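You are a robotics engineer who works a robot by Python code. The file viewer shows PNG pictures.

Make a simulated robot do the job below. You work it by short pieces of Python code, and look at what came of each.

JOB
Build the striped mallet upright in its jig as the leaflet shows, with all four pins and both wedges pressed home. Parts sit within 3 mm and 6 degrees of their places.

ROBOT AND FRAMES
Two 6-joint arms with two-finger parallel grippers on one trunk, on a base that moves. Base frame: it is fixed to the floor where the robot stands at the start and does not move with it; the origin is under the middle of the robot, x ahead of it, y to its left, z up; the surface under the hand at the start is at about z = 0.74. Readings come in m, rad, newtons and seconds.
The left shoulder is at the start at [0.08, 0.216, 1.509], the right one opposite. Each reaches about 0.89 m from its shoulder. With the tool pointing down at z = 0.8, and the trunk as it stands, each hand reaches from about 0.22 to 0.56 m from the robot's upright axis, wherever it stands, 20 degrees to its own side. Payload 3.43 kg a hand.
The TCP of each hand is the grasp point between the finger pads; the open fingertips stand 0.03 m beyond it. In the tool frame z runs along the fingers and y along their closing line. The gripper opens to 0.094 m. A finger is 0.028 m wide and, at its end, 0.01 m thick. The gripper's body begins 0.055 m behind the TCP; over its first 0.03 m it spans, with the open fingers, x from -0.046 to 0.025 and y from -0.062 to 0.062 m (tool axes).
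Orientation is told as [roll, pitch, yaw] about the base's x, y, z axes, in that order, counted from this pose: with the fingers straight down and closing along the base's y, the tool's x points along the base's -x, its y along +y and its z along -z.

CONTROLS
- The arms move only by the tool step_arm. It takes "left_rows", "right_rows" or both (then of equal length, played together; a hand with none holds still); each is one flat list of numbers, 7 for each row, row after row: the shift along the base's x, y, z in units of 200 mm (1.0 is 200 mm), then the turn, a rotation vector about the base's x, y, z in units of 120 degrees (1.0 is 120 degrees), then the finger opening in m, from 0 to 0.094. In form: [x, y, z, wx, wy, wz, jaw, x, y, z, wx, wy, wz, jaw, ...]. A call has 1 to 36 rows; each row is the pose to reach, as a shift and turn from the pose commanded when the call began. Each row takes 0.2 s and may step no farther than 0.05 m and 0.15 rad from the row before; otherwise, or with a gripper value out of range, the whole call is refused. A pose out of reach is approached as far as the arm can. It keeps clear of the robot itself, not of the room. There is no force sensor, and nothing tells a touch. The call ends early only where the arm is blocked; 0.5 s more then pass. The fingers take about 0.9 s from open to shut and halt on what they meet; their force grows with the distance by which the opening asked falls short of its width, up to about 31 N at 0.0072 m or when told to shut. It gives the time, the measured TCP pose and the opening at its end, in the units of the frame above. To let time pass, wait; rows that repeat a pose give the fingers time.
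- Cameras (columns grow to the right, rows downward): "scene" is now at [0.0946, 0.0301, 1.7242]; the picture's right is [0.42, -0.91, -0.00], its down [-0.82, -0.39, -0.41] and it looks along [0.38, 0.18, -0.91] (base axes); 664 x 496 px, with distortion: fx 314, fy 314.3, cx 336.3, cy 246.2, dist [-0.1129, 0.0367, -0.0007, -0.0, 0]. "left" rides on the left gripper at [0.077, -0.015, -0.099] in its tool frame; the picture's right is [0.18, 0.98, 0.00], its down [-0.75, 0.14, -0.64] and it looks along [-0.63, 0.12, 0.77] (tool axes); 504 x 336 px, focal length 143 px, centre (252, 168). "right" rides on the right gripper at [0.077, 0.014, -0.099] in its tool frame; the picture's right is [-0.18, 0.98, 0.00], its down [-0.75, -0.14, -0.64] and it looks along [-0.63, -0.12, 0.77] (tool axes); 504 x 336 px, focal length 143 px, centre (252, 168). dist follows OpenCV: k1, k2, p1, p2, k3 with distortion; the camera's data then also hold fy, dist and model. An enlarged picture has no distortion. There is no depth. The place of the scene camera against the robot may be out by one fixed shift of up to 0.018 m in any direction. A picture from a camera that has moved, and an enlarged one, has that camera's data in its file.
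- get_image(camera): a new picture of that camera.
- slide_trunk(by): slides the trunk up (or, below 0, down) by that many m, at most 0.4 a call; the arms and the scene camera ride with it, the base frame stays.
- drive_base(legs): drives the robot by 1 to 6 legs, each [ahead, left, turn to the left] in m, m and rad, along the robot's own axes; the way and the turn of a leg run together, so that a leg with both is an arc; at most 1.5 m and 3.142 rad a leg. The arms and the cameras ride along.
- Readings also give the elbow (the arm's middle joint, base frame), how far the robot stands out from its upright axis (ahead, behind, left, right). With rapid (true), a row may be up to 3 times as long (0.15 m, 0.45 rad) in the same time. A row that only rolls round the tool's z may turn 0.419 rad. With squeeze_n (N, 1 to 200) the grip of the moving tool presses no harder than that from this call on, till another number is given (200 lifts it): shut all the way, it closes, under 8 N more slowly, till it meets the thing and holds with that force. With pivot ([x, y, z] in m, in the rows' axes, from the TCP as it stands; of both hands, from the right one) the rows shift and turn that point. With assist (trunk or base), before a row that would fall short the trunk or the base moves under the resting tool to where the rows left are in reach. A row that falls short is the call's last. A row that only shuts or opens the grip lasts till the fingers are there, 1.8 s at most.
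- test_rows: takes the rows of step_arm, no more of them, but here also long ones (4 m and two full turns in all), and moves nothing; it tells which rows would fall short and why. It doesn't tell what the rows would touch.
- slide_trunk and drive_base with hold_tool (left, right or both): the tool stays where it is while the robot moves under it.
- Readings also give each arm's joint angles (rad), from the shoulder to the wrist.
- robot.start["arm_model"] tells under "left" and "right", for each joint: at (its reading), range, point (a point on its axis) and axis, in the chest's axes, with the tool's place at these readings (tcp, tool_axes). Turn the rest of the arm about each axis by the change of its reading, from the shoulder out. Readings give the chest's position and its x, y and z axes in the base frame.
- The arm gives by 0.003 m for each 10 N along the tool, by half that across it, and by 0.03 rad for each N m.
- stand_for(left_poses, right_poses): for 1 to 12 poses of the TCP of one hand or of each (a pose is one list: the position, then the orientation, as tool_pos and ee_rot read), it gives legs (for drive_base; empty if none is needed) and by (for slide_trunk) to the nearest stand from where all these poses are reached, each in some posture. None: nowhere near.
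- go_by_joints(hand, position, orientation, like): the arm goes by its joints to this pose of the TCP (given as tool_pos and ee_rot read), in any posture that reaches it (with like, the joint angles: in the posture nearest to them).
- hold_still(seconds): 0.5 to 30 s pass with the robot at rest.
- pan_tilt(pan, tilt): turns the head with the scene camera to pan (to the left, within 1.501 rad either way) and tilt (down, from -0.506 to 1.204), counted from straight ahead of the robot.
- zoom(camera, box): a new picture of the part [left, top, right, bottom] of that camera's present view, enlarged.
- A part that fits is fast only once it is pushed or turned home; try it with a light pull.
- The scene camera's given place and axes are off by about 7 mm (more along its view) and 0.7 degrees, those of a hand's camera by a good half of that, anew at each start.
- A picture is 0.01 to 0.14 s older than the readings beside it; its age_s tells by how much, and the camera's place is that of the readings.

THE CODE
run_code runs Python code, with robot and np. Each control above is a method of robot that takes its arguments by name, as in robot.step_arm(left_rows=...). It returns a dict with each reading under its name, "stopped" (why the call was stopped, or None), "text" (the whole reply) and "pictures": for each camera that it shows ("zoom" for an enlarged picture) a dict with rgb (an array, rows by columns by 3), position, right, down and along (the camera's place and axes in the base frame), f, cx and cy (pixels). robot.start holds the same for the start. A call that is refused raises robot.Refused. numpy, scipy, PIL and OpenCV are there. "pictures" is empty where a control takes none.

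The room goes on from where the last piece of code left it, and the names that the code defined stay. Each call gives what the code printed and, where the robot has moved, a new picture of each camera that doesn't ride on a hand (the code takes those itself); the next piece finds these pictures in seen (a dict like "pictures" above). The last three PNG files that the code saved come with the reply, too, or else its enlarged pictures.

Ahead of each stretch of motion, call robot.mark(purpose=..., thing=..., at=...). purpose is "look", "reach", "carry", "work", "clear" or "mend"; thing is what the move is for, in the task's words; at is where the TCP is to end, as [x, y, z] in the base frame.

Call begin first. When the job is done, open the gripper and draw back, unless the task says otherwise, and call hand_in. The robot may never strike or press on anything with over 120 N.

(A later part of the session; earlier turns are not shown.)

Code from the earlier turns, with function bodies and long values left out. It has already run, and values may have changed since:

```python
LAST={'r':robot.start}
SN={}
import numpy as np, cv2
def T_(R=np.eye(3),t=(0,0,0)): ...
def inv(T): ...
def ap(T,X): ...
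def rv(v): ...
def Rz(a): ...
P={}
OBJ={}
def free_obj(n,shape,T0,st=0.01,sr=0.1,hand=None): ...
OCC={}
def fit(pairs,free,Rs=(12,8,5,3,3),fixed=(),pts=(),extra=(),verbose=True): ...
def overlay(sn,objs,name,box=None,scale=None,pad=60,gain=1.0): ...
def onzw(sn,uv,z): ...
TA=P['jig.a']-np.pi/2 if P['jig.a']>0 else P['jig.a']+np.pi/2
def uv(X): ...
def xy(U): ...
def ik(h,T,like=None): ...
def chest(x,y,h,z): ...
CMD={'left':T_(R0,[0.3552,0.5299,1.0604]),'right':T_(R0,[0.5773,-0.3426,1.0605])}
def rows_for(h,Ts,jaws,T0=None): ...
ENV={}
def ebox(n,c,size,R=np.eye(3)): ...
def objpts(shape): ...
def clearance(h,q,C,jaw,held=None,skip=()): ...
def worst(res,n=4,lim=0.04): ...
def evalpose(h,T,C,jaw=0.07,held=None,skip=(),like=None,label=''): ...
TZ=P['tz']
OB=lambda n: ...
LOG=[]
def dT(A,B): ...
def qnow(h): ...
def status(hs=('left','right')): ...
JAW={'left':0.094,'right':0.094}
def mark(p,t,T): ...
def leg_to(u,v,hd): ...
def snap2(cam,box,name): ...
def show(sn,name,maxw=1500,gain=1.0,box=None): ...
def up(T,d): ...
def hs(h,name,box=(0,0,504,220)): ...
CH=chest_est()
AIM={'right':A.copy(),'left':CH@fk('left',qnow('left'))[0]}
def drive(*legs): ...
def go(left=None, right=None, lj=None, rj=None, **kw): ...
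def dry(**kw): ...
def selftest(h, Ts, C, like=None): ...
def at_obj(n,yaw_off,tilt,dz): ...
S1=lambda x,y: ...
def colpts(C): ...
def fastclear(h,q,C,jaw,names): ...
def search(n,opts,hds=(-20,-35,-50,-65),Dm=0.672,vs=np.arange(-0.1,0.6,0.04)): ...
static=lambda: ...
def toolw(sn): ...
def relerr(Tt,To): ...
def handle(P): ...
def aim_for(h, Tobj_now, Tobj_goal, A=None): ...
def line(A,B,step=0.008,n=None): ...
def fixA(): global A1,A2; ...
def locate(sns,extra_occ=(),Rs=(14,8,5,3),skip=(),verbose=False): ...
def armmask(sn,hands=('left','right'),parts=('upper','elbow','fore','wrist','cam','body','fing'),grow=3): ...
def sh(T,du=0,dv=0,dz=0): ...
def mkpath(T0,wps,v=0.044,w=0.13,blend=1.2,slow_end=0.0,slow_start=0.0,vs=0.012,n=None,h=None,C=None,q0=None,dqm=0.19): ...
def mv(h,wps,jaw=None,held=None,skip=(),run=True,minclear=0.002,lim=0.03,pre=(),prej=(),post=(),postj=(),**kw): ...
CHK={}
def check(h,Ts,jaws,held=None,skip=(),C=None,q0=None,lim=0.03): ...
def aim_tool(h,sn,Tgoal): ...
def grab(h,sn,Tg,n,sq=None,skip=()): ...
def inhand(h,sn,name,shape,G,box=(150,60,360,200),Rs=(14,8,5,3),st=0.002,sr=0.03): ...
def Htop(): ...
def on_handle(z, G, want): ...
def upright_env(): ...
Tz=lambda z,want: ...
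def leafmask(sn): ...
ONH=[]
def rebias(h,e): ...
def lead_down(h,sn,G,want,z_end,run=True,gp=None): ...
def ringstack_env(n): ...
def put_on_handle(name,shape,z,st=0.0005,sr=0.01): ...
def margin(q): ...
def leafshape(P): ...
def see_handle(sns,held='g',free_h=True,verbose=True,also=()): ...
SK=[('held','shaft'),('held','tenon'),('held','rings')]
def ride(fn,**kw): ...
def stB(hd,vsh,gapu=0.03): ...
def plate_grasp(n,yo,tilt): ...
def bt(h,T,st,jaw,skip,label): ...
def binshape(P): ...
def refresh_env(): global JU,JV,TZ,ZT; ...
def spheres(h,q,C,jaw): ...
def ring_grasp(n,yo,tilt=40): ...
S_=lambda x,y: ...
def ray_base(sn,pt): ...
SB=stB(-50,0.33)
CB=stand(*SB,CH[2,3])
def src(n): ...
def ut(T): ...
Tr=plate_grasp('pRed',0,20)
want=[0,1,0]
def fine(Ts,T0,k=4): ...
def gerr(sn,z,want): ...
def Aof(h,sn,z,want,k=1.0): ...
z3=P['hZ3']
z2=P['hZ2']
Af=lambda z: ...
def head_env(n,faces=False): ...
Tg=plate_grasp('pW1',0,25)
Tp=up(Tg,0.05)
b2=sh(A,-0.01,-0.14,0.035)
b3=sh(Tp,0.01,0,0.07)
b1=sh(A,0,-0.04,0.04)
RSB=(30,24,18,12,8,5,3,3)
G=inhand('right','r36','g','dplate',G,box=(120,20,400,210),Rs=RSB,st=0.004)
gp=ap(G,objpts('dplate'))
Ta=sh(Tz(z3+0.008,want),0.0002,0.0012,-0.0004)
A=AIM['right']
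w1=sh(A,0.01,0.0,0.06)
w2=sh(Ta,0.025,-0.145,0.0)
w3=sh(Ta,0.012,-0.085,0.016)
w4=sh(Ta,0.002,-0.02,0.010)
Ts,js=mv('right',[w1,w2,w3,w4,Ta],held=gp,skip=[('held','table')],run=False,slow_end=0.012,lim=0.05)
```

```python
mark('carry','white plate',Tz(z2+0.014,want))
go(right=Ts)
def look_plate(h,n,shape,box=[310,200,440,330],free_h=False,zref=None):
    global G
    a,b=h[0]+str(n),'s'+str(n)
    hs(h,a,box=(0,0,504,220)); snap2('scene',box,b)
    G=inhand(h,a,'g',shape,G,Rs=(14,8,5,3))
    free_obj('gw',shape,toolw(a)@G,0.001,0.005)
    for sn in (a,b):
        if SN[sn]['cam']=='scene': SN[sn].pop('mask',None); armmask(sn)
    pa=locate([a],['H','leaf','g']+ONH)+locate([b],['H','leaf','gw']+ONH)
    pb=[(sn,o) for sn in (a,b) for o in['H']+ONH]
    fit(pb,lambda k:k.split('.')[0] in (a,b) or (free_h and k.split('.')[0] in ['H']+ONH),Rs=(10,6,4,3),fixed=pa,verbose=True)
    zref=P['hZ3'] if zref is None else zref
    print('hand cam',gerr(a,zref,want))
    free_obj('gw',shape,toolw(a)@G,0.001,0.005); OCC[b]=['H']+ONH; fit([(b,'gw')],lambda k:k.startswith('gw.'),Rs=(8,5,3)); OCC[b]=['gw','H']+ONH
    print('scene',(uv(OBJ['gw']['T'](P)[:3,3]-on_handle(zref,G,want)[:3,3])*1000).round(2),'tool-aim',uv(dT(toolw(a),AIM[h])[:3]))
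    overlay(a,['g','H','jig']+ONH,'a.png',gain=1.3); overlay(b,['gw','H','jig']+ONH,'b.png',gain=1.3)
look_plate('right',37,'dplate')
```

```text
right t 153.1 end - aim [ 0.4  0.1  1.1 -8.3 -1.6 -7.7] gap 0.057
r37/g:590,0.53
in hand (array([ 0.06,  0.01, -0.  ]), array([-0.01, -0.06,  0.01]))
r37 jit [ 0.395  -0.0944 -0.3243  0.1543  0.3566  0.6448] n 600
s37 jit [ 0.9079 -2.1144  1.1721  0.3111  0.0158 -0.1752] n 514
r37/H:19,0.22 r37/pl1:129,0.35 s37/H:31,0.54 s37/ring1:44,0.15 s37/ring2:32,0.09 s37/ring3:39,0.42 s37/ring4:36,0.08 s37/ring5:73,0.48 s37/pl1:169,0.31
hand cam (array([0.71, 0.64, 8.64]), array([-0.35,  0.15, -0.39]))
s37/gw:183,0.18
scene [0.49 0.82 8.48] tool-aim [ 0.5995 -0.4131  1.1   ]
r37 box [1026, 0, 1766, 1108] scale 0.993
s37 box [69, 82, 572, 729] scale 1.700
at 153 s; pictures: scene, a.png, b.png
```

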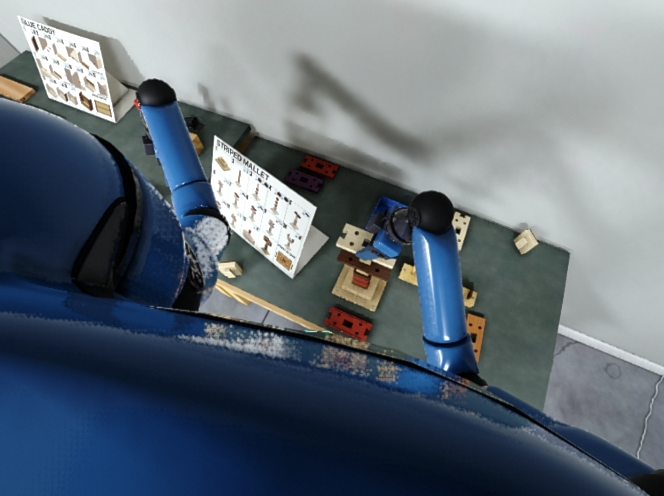

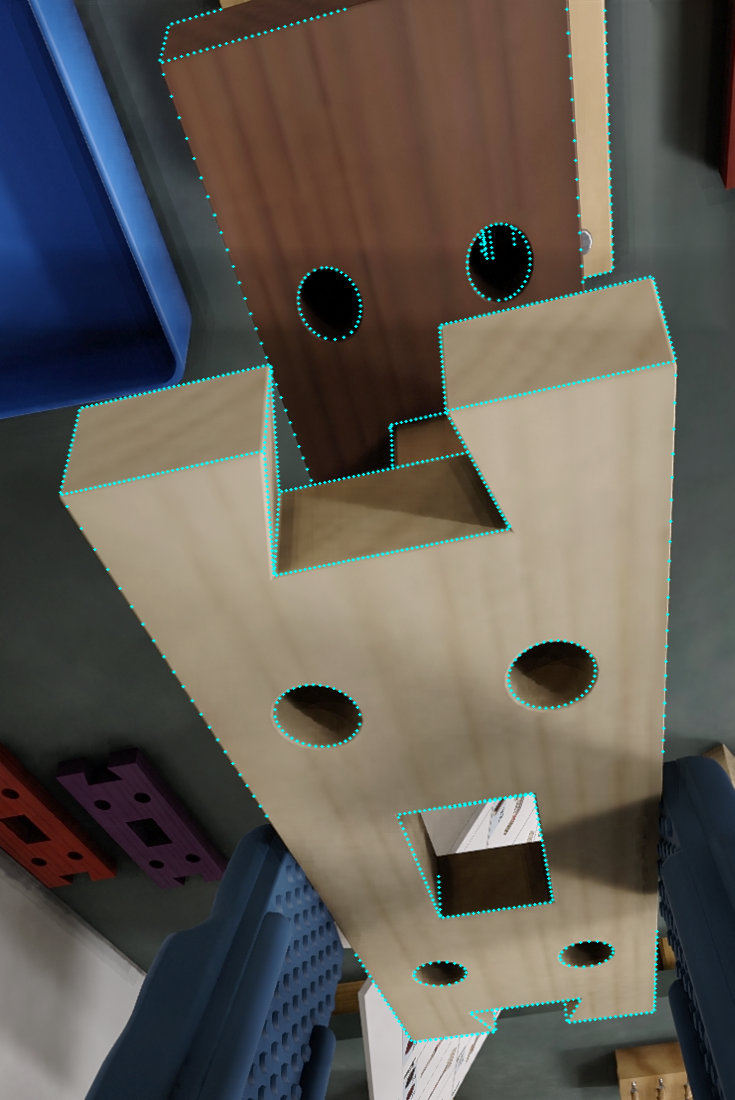

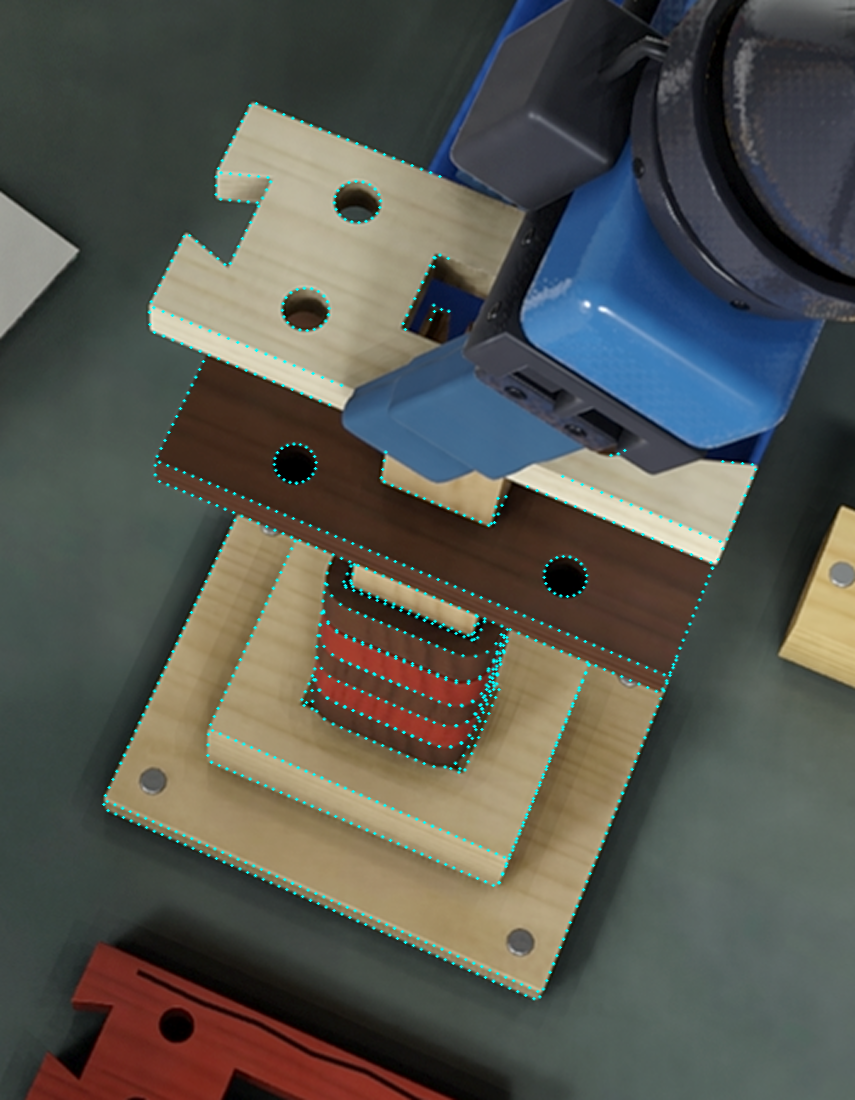

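```python
def plate_down(h,sn,zs,k=1.0,off=(0,0,0),run=True):
    Af=lambda z:sh(Aof(h,sn,z,want,k),*off)
    Ts=line(AIM[h],Af(z3+0.003),n=2); Ts+=line(Ts[-1],Af(z3-0.008),0.006)
    Ts+=mkpath(Ts[-1],[Af(zs)],v=0.022,slow_end=0.008,vs=0.006,h=h)
    ok=check(h,Ts,[0.057]*99,gp,SK+[('held','head'),('fing','head')]) and dry(**{h:Ts})
    if run: assert ok and CHK['min']>0.002; go(**{h:Ts})
plate_down('right','r37',z2+0.014,k=1.0,off=(0,0.0003,0))
hs('right','r38',box=(0,0,504,220)); G1=inhand('right','r38','g','dplate',G,Rs=(14,8,5,3))
see_handle(['r38'],free_h=False,verbose=False); print(gerr('r38',z2+0.014,want)); print('tool-aim',uv(dT(toolw('r38'),AIM['right'])[:3]))
overlay('r38',['g','H','jig']+ONH,'a.png',gain=1.3)
```

```text
right 10 rows; margin 0.19 j5 @0 dq 0.05 Dmax 0.483 qend [-0.62  0.06  1.79  0.35 -1.59 -0.9 ] | fing-tenon:17@9 body-tenon:19@9 fing-shaft:23@9
every row is in reach
right t 155.3 end - aim [ 1.5  0.2  2.1 -2.3 -0.5 -4.8] gap 0.057
r38/g:516,0.50
in hand (array([0.01, 0.01, 0.02]), array([-0.01, -0.04,  0.01]))
r38 jit [ 0.8345 -0.4014 -0.4425 -0.1147  0.455   0.7632] n 705
handle (array([-0.03, -0.22,  0.78]), array([0.11, 0.06, 0.02])) top uv [0.4331 0.0656 1.0527]
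(array([-0.05, -0.21,  1.02]), array([ 0.31, -0.07,  0.11]))
tool-aim [ 0.4707 -1.1084  2.1   ]
r38 box [1026, 0, 1765, 1229] scale 0.895
at 155 s; pictures: scene, a.png
```

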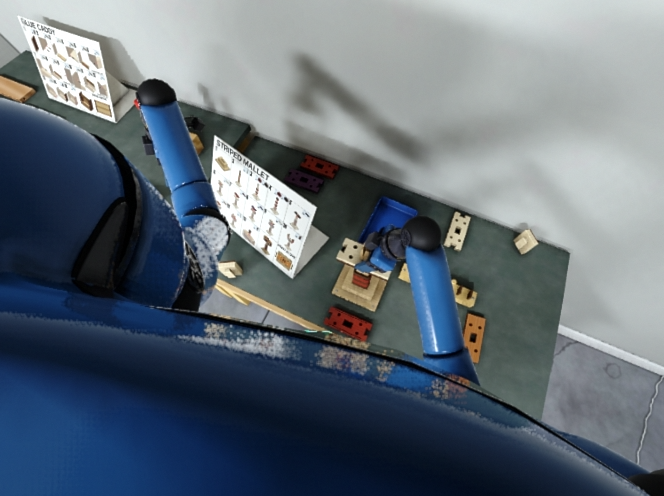

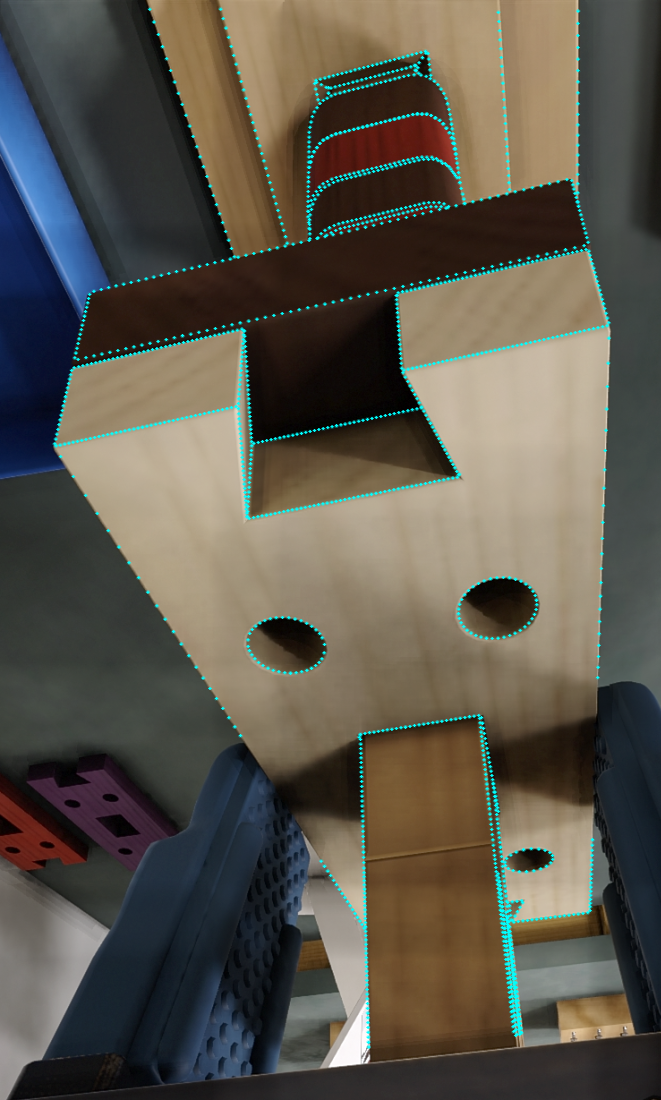

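```python
head_env(2); put_on_handle('pl2','dplate',z2+0.014)
A=sh(AIM['right'],0,0,-0.0008)
b1=sh(A,0,-0.04,0.04); b2=sh(A,-0.01,-0.17,0.05)
mark('clear','white plate',b2); mv('right',[b1,b2],pre=[A],prej=[0.074])
snap2('scene',[310,200,440,330],'s39'); see_handle(['s39'],held=None)
def stack_report():
    for o in ONH:
        if o.startswith('ring'): continue
        print(o,relerr(OBJ['H']['T'](P),OBJ[o]['T'](P)))
stack_report(); overlay('s39',['H','jig']+ONH,'b.png',gain=1.3)
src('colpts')
def simdrive(leg,n=16,held={},dz=0):
    x,y,hd=LAST['r']['robot x, y, heading']; C0=chest(x,y,hd,CH[2,3]); res={}; col=9
    for k in range(n+1):
        t=k/n; a=leg[2]*t; d=Rz(hd+a/2)[:2,:2]@(np.array(leg[:2])*t*np.sinc(a/2/np.pi)); C=chest(x+d[0],y+d[1],hd+a,CH[2,3]+dz)@inv(C0)@CH
        col=min(col,0.26-colpts(C)[:,0].max())
        for h in('left','right'):
            for kk,v in clearance(h,qnow(h),C,JAW[h] or 0.05,held.get(h)).items(): res[(h[0]+kk[0],kk[1])]=min(v,res.get((h[0]+kk[0],kk[1]),9))
    print('end uv',uv([x+d[0],y+d[1]]),'col gap %.3f'%col,worst(res,8,0.09))
leg=leg_to(*SB); print(leg); simdrive(leg)
```

```text
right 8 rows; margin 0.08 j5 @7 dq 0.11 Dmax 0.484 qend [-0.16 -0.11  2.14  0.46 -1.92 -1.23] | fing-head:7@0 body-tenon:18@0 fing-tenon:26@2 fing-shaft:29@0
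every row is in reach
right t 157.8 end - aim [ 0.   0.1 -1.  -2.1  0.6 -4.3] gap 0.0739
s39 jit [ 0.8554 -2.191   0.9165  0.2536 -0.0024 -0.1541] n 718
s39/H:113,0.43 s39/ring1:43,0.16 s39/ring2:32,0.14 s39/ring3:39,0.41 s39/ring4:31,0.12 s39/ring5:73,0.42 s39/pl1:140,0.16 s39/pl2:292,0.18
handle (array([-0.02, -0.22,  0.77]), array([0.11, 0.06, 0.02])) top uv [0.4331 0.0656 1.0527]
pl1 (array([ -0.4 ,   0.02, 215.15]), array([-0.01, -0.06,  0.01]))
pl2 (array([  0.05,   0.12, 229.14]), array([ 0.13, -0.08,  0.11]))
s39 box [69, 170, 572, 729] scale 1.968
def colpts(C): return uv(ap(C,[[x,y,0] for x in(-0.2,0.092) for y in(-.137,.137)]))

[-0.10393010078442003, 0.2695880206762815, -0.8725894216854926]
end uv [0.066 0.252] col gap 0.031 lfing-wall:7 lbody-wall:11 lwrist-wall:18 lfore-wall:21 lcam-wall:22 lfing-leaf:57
at 158 s; pictures: scene, b.png
```

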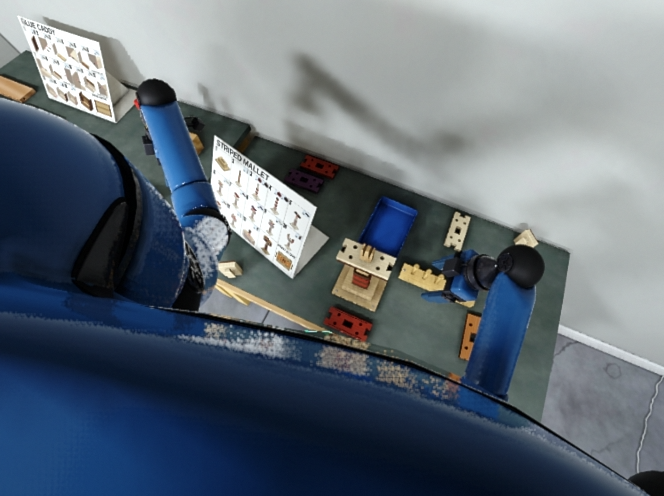

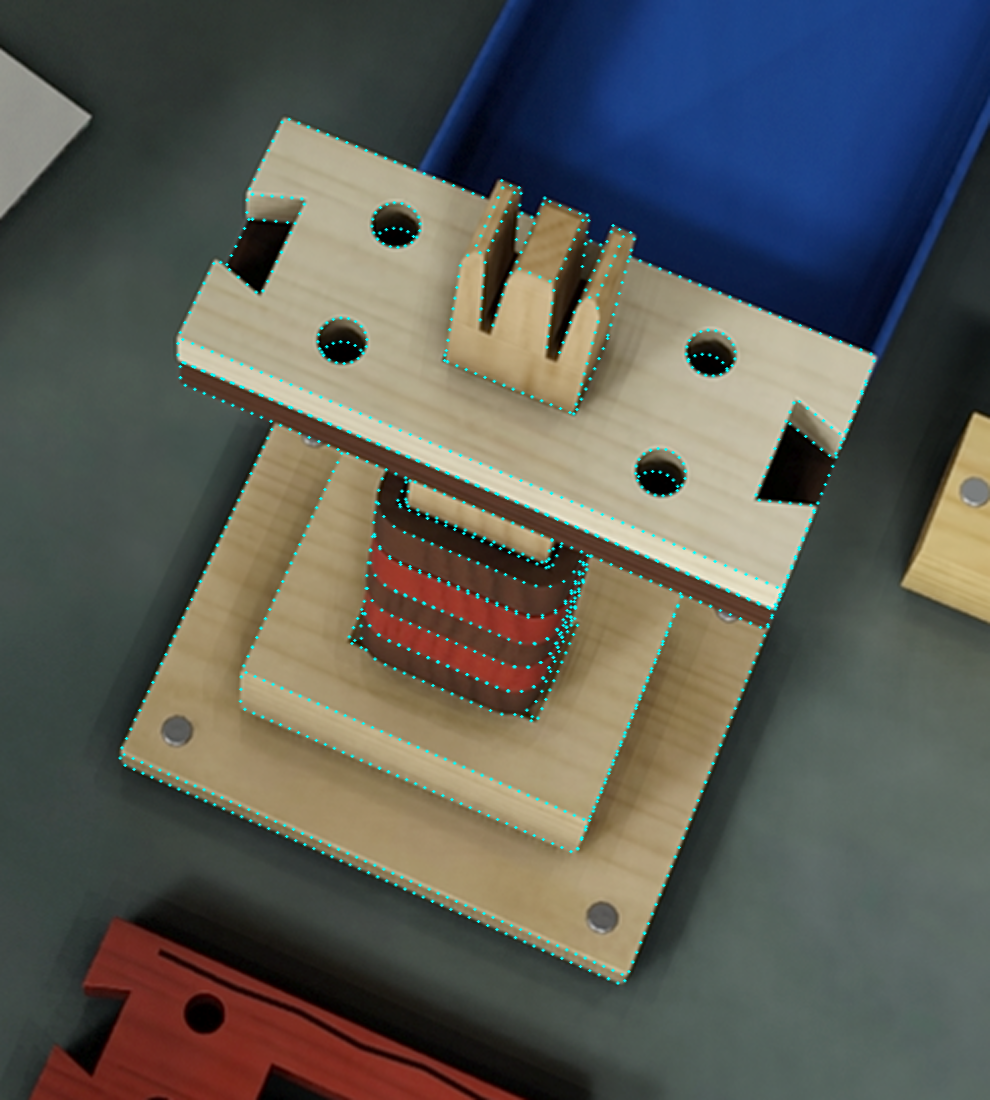

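```python
for du,dz,t in[(-0.04,0.32,20),(-0.04,0.305,20),(-0.04,0.305,26),(-0.035,0.31,24)]:
    W_=CH@inv(CB)@sh(plate_grasp('pRed',0,t),du,0,dz); evalpose('left',W_,CH,0.066,label=str((du,dz,t)))
print([ (round(l['time'],1),np.round(l['robot x, y, heading'],4).tolist()) for i,l in enumerate(LOG) if i==0 or np.abs(np.array(l['robot x, y, heading'])-np.array(LOG[i-1]['robot x, y, heading'])).max()>0.002])
print(LAST['r']['text'][:1500])
for n in ['wall','leaf','leafback','bench','tools']:
    T,hh=ENV[n]; print(n,uv(T[:3,3]),hh)
```

```text
(-0.04, 0.32, 20) q [ 0.85  0.41  1.58 -0.38 -1.98  1.44] D 0.531 margin 0.03(j5) 
(-0.04, 0.305, 20) q [ 0.85  0.4   1.55 -0.37 -1.94  1.46] D 0.538 margin 0.07(j5) 
(-0.04, 0.305, 26) q [ 0.8   0.4   1.53 -0.48 -1.92  1.47] D 0.542 margin 0.09(j5) 
(-0.035, 0.31, 24) q [ 0.82  0.42  1.53 -0.45 -1.93  1.46] D 0.543 margin 0.07(j5) 
[(0.0, [-0.002, -0.0003, -0.0]), (1.6, [0.0318, 0.0087, 0.325]), (15.8, [-0.0254, 0.0732, 0.319]), (88.9, [0.0536, -0.0113, 0.325])]
time: 157.8
left_tool_pos: [0.195, 0.7266, 1.0963]
left_ee_rot: [-0.008, -0.35, 2.775]
left_finger_gap: 0.066
left_joint angles: [0.852, 0.52, 0.0, 1.412, -0.372, -1.911, 1.468]
left_elbow: [0.1398, 0.4118, 1.2107]
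right_tool_pos: [0.4352, 0.0304, 1.0654]
right_ee_rot: [-0.001, -0.433, 1.898]
right_finger_gap: 0.0739
right_joint angles: [-0.157, -0.106, 0.0, 2.136, 0.459, -1.92, -1.232]
right_elbow: [0.1948, -0.1957, 1.1475]
right joints allow a turn about the tool's z of: [4.189, -1.745]
trunk travel left (down, up): [-0.84, 0.0]
robot x, y, heading: [0.0531, -0.0108, 0.325]
stands out: [0.492, 0.394, 0.702, 0.33]
chest position: [0.0538, -0.012, 1.508]
chest axes: [[0.9471, 0.3209, -0.0003], [-0.3209, 0.9471, -0.0001], [0.0002, 0.0002, 1.0]]
head pan, tilt: [0.436, 1.143]
wall [1.031 0.    1.25 ] [0.169 2.    1.25 ]
leaf [0.4869 0.4633 0.8738] [0.1514 0.212  0.004 ]
leafback [0.577  0.4282 0.8   ] [0.045 0.21  0.06 ]
bench [0.55   1.115  0.7612] [0.3   0.385 0.06 ]
tools [0.565  1.15   0.8662] [0.285 0.35  0.125]
at 158 s; pictures: none, as the robot has not moved
```

```python
W_=CH@inv(CB)@sh(Tr,-0.04,0,0.312)
mark('reach','red plate',Tr)
mv('left',[W_])
leg=leg_to(*SB); simdrive(leg)
r=drive(leg); print(r['stopped']); status()
snap2('scene',[0,0,664,496],'s40'); show('s40','a.png',gain=1.2)
hs('left','l40',box=(0,0,504,336)); show('l40','b.png',gain=1.3)
```

```text
left 3 rows; margin 0.05 j5 @2 dq 0.08 Dmax 0.559 qend [ 0.85  0.41  1.57 -0.38 -1.96  1.45] | 
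every row is in reach
left t 158.9 end - aim [ 0.3 -0.5  0.9  6.2 -2.5  1.2] gap 0.066
end uv [0.066 0.252] col gap 0.031 lfing-wall:47 lfing-leaf:48 lbody-wall:51 lwrist-wall:59 lfore-wall:61 lcam-wall:62
None
t 161.7 base uv [0.0694 0.2479] hd -50.37 chest [-0.0151, 0.2563, 1.5092]
left uvz [0.768  0.3757 1.0888] gap 0.066 q [ 0.848  0.401  1.576 -0.379 -1.955  1.452] read-fk [-0.  -1.2 -1.8 -1.  -0.6  0. ]
right uvz [ 0.2428 -0.0958  1.0662] gap 0.0739 q [-0.157 -0.105  2.136  0.457 -1.92  -1.23 ] read-fk [ 0.9 -1.1 -1.3 -0.4 -1.3  1.1]
s40 scale 0.3880 (2882, 3866, 3)
l40 scale 0.4960 (2016, 3024, 3)
at 162 s; pictures: scene, a.png, b.png
```

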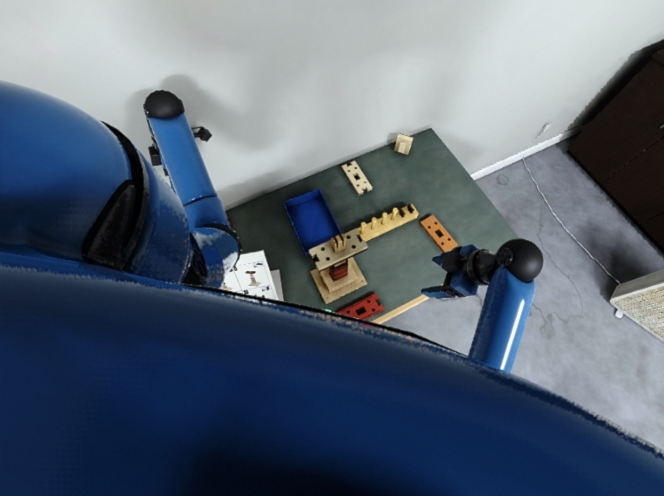

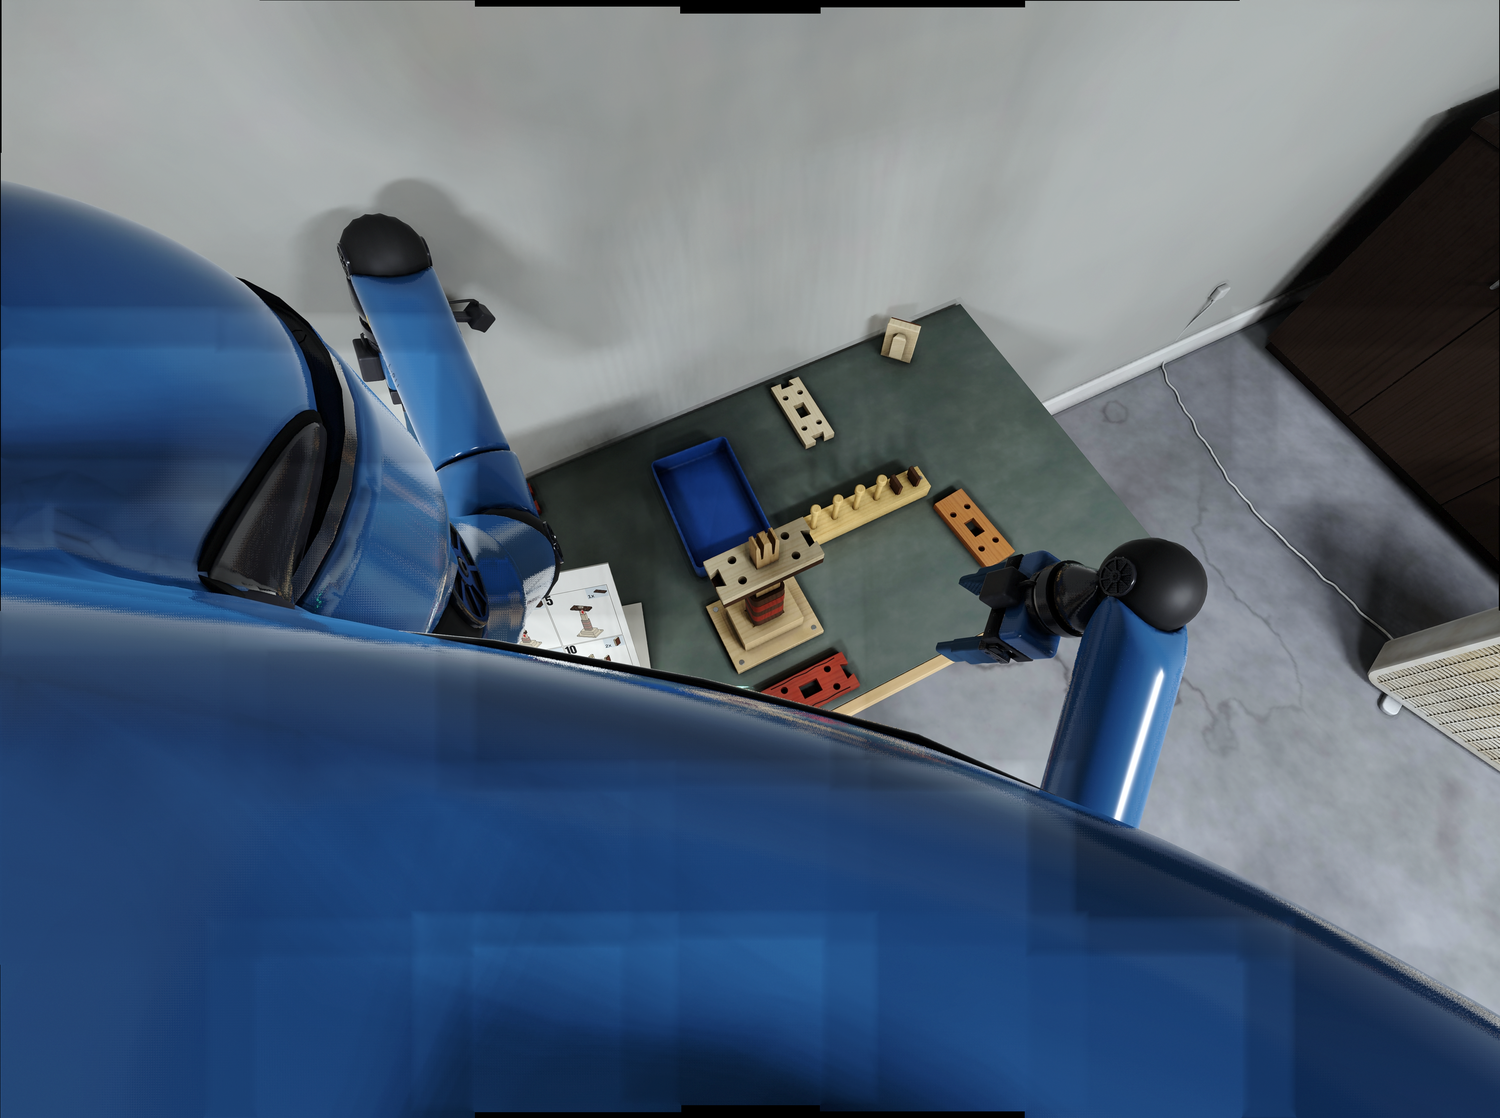

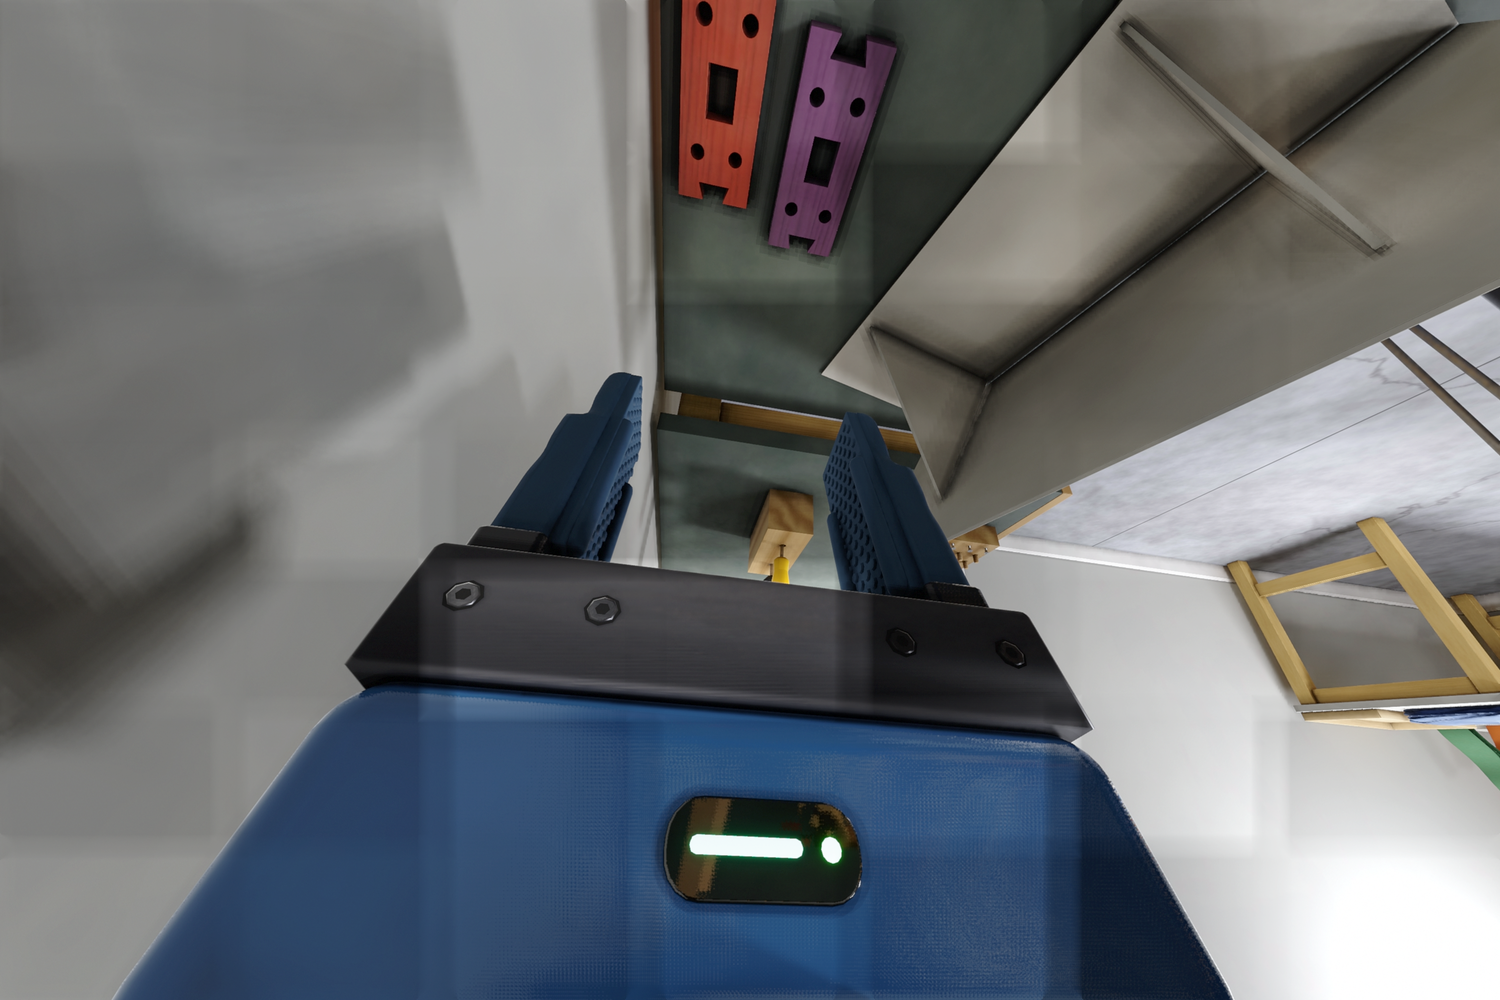

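```python
armmask('s40'); locate(['l40','s40'],['H','leaf']+ONH)
print('tool',dT(toolw('l40'),CMD['left']))
o0={n:OB(n) for n in['pRed','pPur']}
fit([('l40','pRed'),('l40','pPur')],lambda k:False,Rs=(3,))
overlay('l40',['pRed','pPur'],'a.png',box=[1200,0,2000,900],gain=1.5)
p=SN['l40']; im=p['rgb'].astype(float)
for row in(50,300,500,700):
    print(row,[(c,tuple(im[row-3:row+4,c].mean(0).astype(int).tolist())) for c in range(1295,1350,4)])
```

```text
l40 jit [ 0.1182 -0.7568 -0.3946  1.4314  0.2747  0.0647] n 672
s40 jit [-0.404   5.7984 -3.0379 -0.3286  0.3054  0.2571] n 1594
tool [ 0.6 -0.8 -0.2 -1.5 -0.8 -0.2]
l40/pRed:261,0.23 l40/pPur:411,0.17
l40 box [1200, 0, 2000, 900] scale 1.222
50 [(1295, (138, 135, 131)), (1299, (128, 123, 119)), (1303, (100, 92, 88)), (1307, (61, 47, 41)), (1311, (49, 26, 17)), (1315, (45, 22, 13)), (1319, (49, 27, 16)), (1323, (53, 27, 17)), (1327, (57, 32, 20)), (1331, (36, 24, 18)), (1335, (17, 16, 14)), (1339, (18, 17, 15)), (1343, (19, 18, 15)), (1347, (21, 21, 18))]
300 [(1295, (127, 123, 118)), (1299, (126, 123, 118)), (1303, (124, 120, 115)), (1307, (106, 102, 98)), (1311, (68, 63, 59)), (1315, (46, 34, 25)), (1319, (35, 19, 12)), (1323, (40, 23, 14)), (1327, (44, 26, 16)), (1331, (52, 33, 21)), (1335, (11, 8, 5)), (1339, (13, 13, 11)), (1343, (15, 15, 13)), (1347, (12, 13, 11))]
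500 [(1295, (111, 109, 102)), (1299, (104, 101, 94)), (1303, (99, 95, 87)), (1307, (95, 91, 84)), (1311, (94, 91, 84)), (1315, (70, 68, 61)), (1319, (40, 39, 34)), (1323, (28, 24, 17)), (1327, (29, 23, 14)), (1331, (35, 27, 17)), (1335, (36, 30, 21)), (1339, (28, 31, 26)), (1343, (32, 35, 30)), (1347, (35, 40, 33))]
700 [(1295, (143, 142, 139)), (1299, (141, 141, 138)), (1303, (139, 139, 136)), (1307, (138, 138, 134)), (1311, (136, 136, 133)), (1315, (133, 132, 129)), (1319, (124, 123, 121)), (1323, (80, 79, 76)), (1327, (25, 24, 19)), (1331, (22, 19, 13)), (1335, (25, 21, 12)), (1339, (21, 23, 20)), (1343, (31, 35, 32)), (1347, (35, 40, 36))]
at 162 s; pictures: a.png
```

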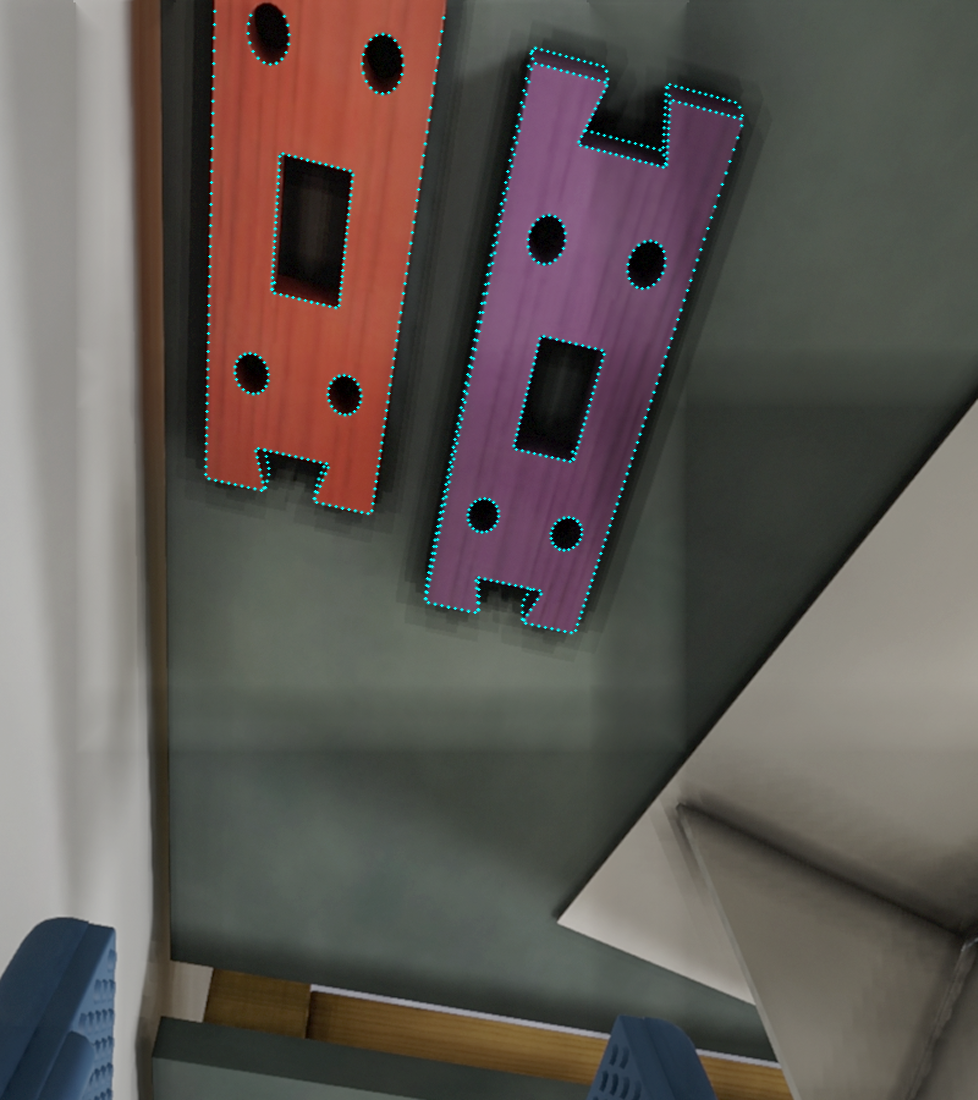

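```python
for c,r_ in[(1333,50),(1333,300),(1337,500),(1338,700)]: print(uv(onzw('l40',[c,r_],TZ)))
show('s40','a.png',box=[2650,650,3400,1150],gain=1.3)
show('l40','b.png',box=[1950,1050,2550,1250],gain=1.3)
```

```text
[0.8507 0.3691 0.7399]
[0.8515 0.4392 0.7399]
[0.8506 0.5201 0.7399]
[0.851  0.6419 0.7399]
s40 scale 2.0000 (500, 750, 3)
l40 scale 2.5000 (200, 600, 3)
at 162 s; pictures: a.png, b.png
```

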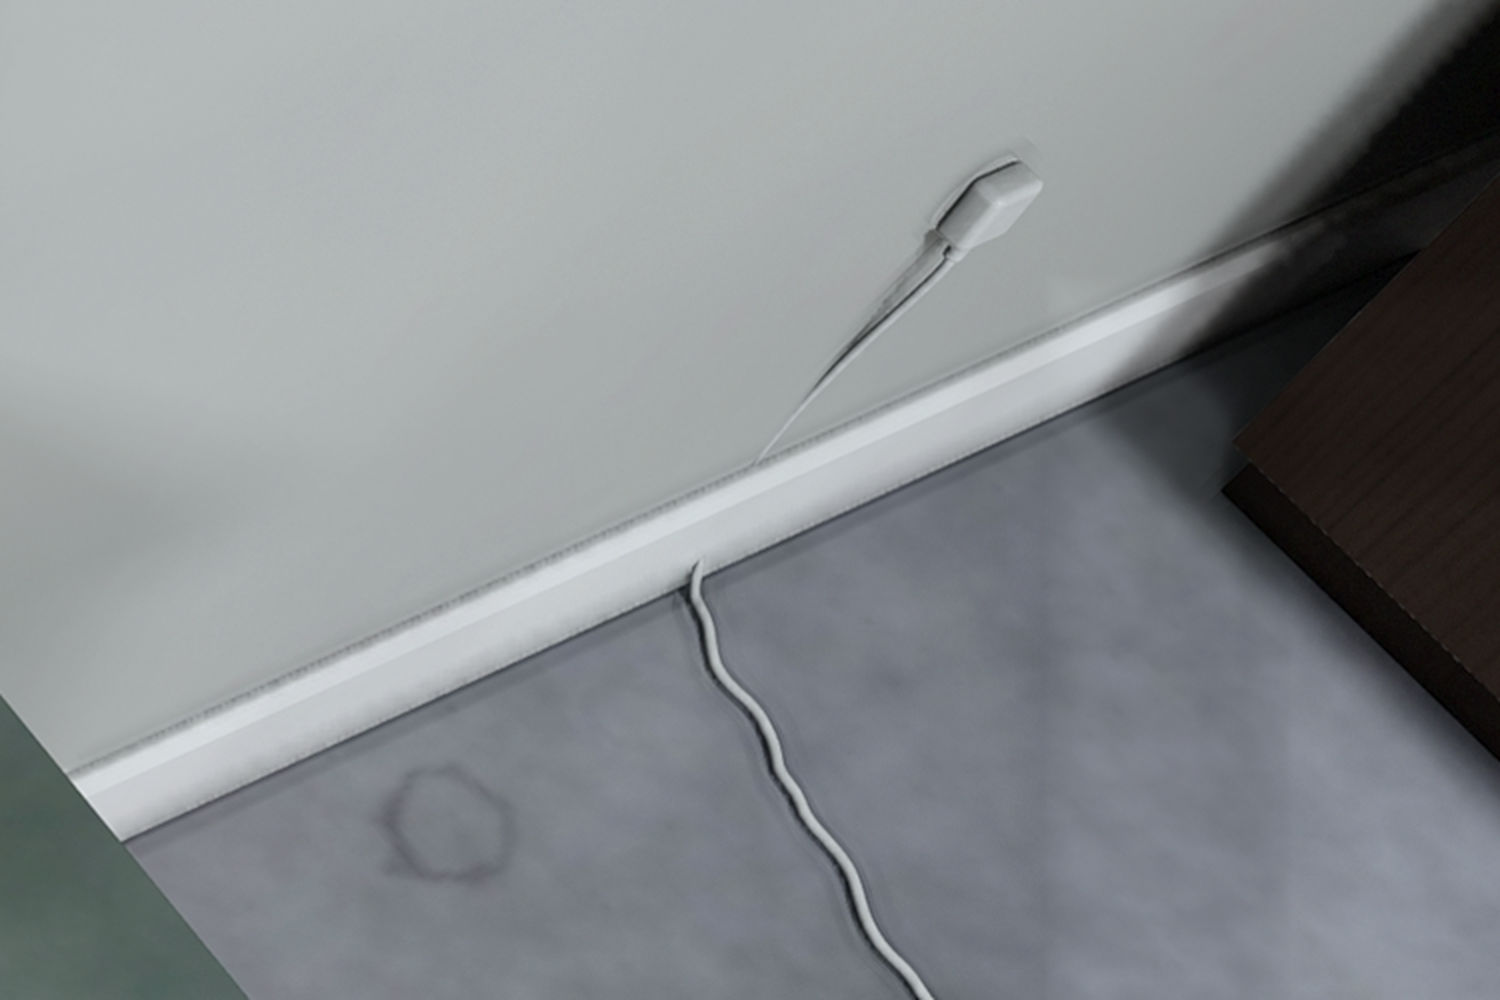

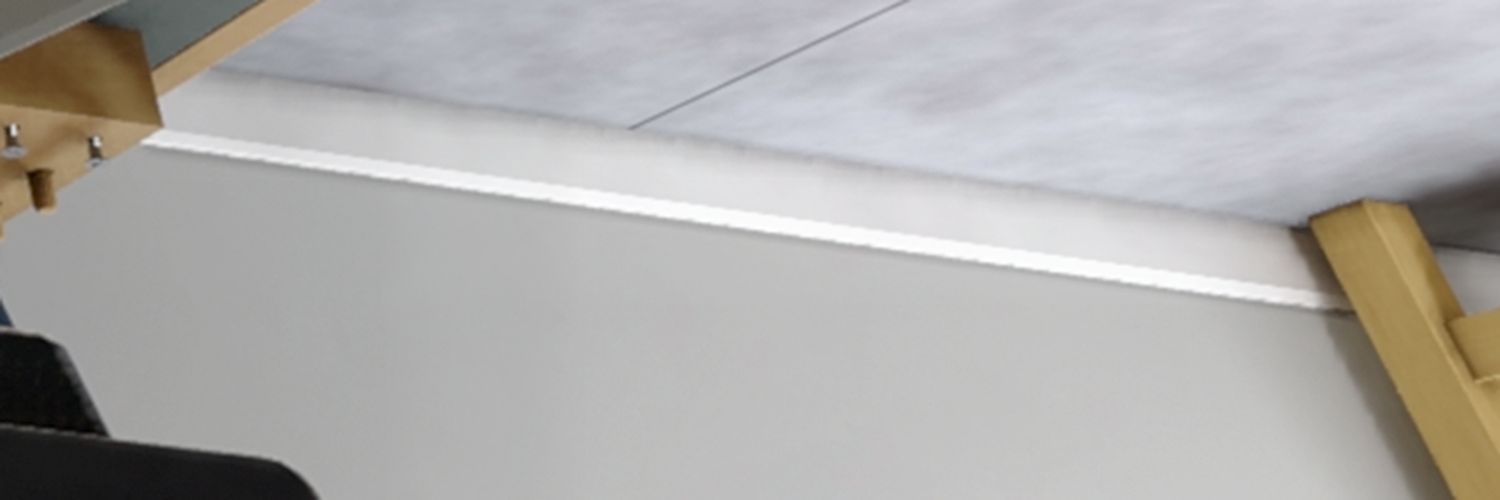

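```python
f_=lambda x,y:[2650+x/2,650+y/2]
for pt in[(130,838),(900,483),(1080,403)]: print('floor',uv(onzw('s40',f_(*pt),0.0)))
for z in(0.07,0.08,0.09,0.1):
    print(z,'top front',uv(onzw('s40',f_(500,607),z))[0].round(4),'top back',uv(onzw('s40',f_(490,587),z))[0].round(4))
st=(*uv(CH[:2,3]),np.degrees(np.arctan2(CH[1,0],CH[0,0])-TA)); print(st)
def Cz(z): C=CH.copy(); C[2,3]=z; return C
for roll in(0,3,-3,6,-6):
    Tt=plate_grasp('pRed',0,20); c=ap(Tt,[0,0,0.025]); Rr=rv(xy([0,1,0])*np.radians(roll)); Tt=T_(Rr@Tt[:3,:3],c+Rr@(Tt[:3,3]-c))
    for z in(1.41,1.39,1.37): evalpose('left',Tt,Cz(z),0.066,skip=['pRed'],label='roll %d z %.2f'%(roll,z))
```

```text
floor [ 0.8473 -1.1766  0.    ]
floor [ 0.8505 -1.794  -0.    ]
floor [ 0.8494 -1.9457 -0.    ]
0.07 top front 0.8572 top back 0.8722
0.08 top front 0.853 top back 0.8679
0.09 top front 0.8487 top back 0.8636
0.1 top front 0.8444 top back 0.8592
(np.float64(0.0675479440975033), np.float64(0.24769936465037723), np.float64(-50.64355987995629))
roll 0 z 1.41 q [ 0.87  0.73  0.3  -0.4  -1.06  1.78] D 0.683 margin 0.26(j3) fing-table:3 fing-wall:5 body-wall:9 fing-pPur:9
roll 0 z 1.39 q [ 0.87  0.6   0.61 -0.37 -1.24  1.71] D 0.671 margin 0.58(j3) fing-table:3 fing-wall:5 body-wall:9 fing-pPur:9
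roll 0 z 1.37 q [ 0.87  0.55  0.77 -0.36 -1.34  1.67] D 0.658 margin 0.67(j5) fing-table:3 elbow-leaf:4 fing-wall:5 body-wall:9
roll 3 z 1.41 OUT OF REACH D=0.692
roll 3 z 1.39 q [ 0.87  0.69  0.44 -0.37 -1.21  1.72] D 0.680 margin 0.41(j3) fing-wall:1 fing-table:1 body-wall:1 wrist-wall:5
roll 3 z 1.37 q [ 0.88  0.62  0.66 -0.36 -1.35  1.66] D 0.667 margin 0.62(j3) fing-wall:1 fing-table:1 body-wall:1 wrist-wall:5
roll -3 z 1.41 q [ 0.87  0.6   0.54 -0.39 -1.13  1.76] D 0.675 margin 0.51(j3) fing-table:1 fing-wall:6 fing-pPur:7 body-wall:13
roll -3 z 1.39 q [ 0.87  0.54  0.73 -0.37 -1.24  1.71] D 0.662 margin 0.69(j3) fing-table:1 fing-wall:6 fing-pPur:7 elbow-leaf:10
roll -3 z 1.37 q [ 0.87  0.5   0.86 -0.36 -1.33  1.67] D 0.649 margin 0.68(j5) elbow-leaf:-11 fing-table:1 fing-wall:6 fing-pPur:7
roll 6 z 1.41 OUT OF REACH D=0.702
roll 6 z 1.39 OUT OF REACH D=0.689
roll 6 z 1.37 q [ 0.88  0.7   0.5  -0.36 -1.32  1.67] D 0.677 margin 0.47(j3) wrist-wall:-7 body-wall:-6 fore-wall:-5 fing-wall:-4
roll -6 z 1.41 q [ 0.87  0.53  0.66 -0.39 -1.13  1.76] D 0.667 margin 0.63(j3) fing-table:-1 fing-pPur:4 fing-wall:6 body-wall:16
roll -6 z 1.39 q [ 0.87  0.49  0.81 -0.37 -1.22  1.71] D 0.654 margin 0.69(j2) elbow-leaf:-5 fing-table:-1 fing-pPur:4 fore-leaf:6
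roll -6 z 1.37 q [ 0.87  0.46  0.93 -0.36 -1.3   1.68] D 0.641 margin 0.66(j2) elbow-leaf:-24 fore-leaf:-4 fing-table:-1 fing-pPur:4
at 162 s; pictures: none, as the robot has not moved
```

```python
def simslide(by,held={},n=6):
    res={}
    for k in range(n+1):
        C=Cz(CH[2,3]+by*k/n)
        for h in('left','right'):
            for kk,v in clearance(h,qnow(h),C,JAW[h] or 0.05,held.get(h)).items(): res[(h[0]+kk[0],kk[1])]=min(v,res.get((h[0]+kk[0],kk[1]),9))
    print('slide',by,worst(res,8,0.09)); return min(res.values())
simslide(-0.118)
C1=Cz(CH[2,3]-0.118); T0=sh(AIM['left'],0,0,-0.118)
Tg=plate_grasp('pRed',0,20); Tp=sh(Tg,-0.001,0,0.04)
Ts=mkpath(T0,[Tp],h='left',C=C1)+line(Tp,Tg); check('left',Ts,[0.065]*99,skip=['pRed'],C=C1,lim=0.06)
print(selftest('left',[Tp,Tg],C1))
# placing from here
G_=inv(Tg)@OBJ['pRed']['T'](P); gp_=ap(G_,objpts('dplate'))
for z in(z3+0.02,z3+0.008,z2+0.028):
    evalpose('left',on_handle(z,G_,[0,-1,0])@inv(G_),Cz(1.5085),0.057,label='place %.3f'%z,like=np.array([0,.5,0,1.2,0,-1.5,-1]))
```

```text
slide -0.118 lelbow-leaf:22 lfing-wall:43 lfore-leaf:43 lbody-wall:47 lwrist-wall:55 lfore-wall:58 lcam-wall:59 lupper-leaf:65
left 12 rows; margin 0.09 j5 @0 dq 0.19 Dmax 0.671 qend [ 0.87  0.61  0.6  -0.37 -1.24  1.71] | fing-table:3@11 fing-wall:5@11 elbow-leaf:8@2 body-wall:9@11 fing-pPur:10@11 wrist-wall:16@11 fore-wall:18@11
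every row is in reach
place 0.321 q [-0.   -0.23  2.41  0.23 -1.9  -0.57] D 0.314 margin 0.10(j5) fing-tenon:29
place 0.309 q [-0.   -0.24  2.39  0.23 -1.86 -0.58] D 0.322 margin 0.15(j5) fing-tenon:21
place 0.243 q [-0.01 -0.31  2.22  0.22 -1.63 -0.63] D 0.370 margin 0.34(j3) fing-head:3 fing-tenon:18 body-tenon:31 fing-shaft:34
at 162 s; pictures: scene
```

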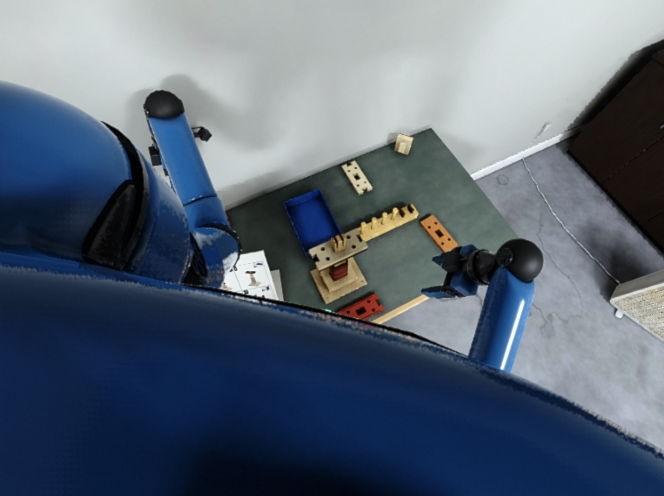

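```python
for z in(1.40,1.395,1.39):
  for dz,du in[(0.05,-0.008),(0.035,-0.005),(0.025,-0.004),(0.015,0),(0,0)]:
    q=ik('left',inv(Cz(z))@sh(Tg,du,0,dz),qnow('left'))[0]; c=clearance('left',q,Cz(z),0.065,skip=['pRed'])
    print(z,dz,'q4 %.2f'%q[3],'elbow %.0f fore %.0f'%(c['elbow','leaf']*1000,c['fore','leaf']*1000),end=' | ')
  print()
print(robot.test_rows(left_rows=rows_for('left',[sh(Tg,0,0,CH[2,3]-1.398)],[0.065],AIM['left']))['text'])
```

```text
1.4 0.05 q4 0.94 elbow 16 fore 27 | 1.4 0.035 q4 0.84 elbow 21 fore 31 | 1.4 0.025 q4 0.77 elbow 24 fore 34 | 1.4 0.015 q4 0.66 elbow 33 fore 43 | 1.4 0 q4 0.50 elbow 44 fore 52 | 
1.395 0.05 q4 0.97 elbow 12 fore 24 | 1.395 0.035 q4 0.87 elbow 16 fore 27 | 1.395 0.025 q4 0.80 elbow 19 fore 30 | 1.395 0.015 q4 0.70 elbow 27 fore 38 | 1.395 0 q4 0.56 elbow 36 fore 45 | 
1.39 0.05 q4 0.99 elbow 7 fore 21 | 1.39 0.035 q4 0.90 elbow 11 fore 24 | 1.39 0.025 q4 0.83 elbow 14 fore 26 | 1.39 0.015 q4 0.73 elbow 21 fore 34 | 1.39 0 q4 0.61 elbow 29 fore 39 | 
every row is in reach
at 162 s; pictures: scene
```

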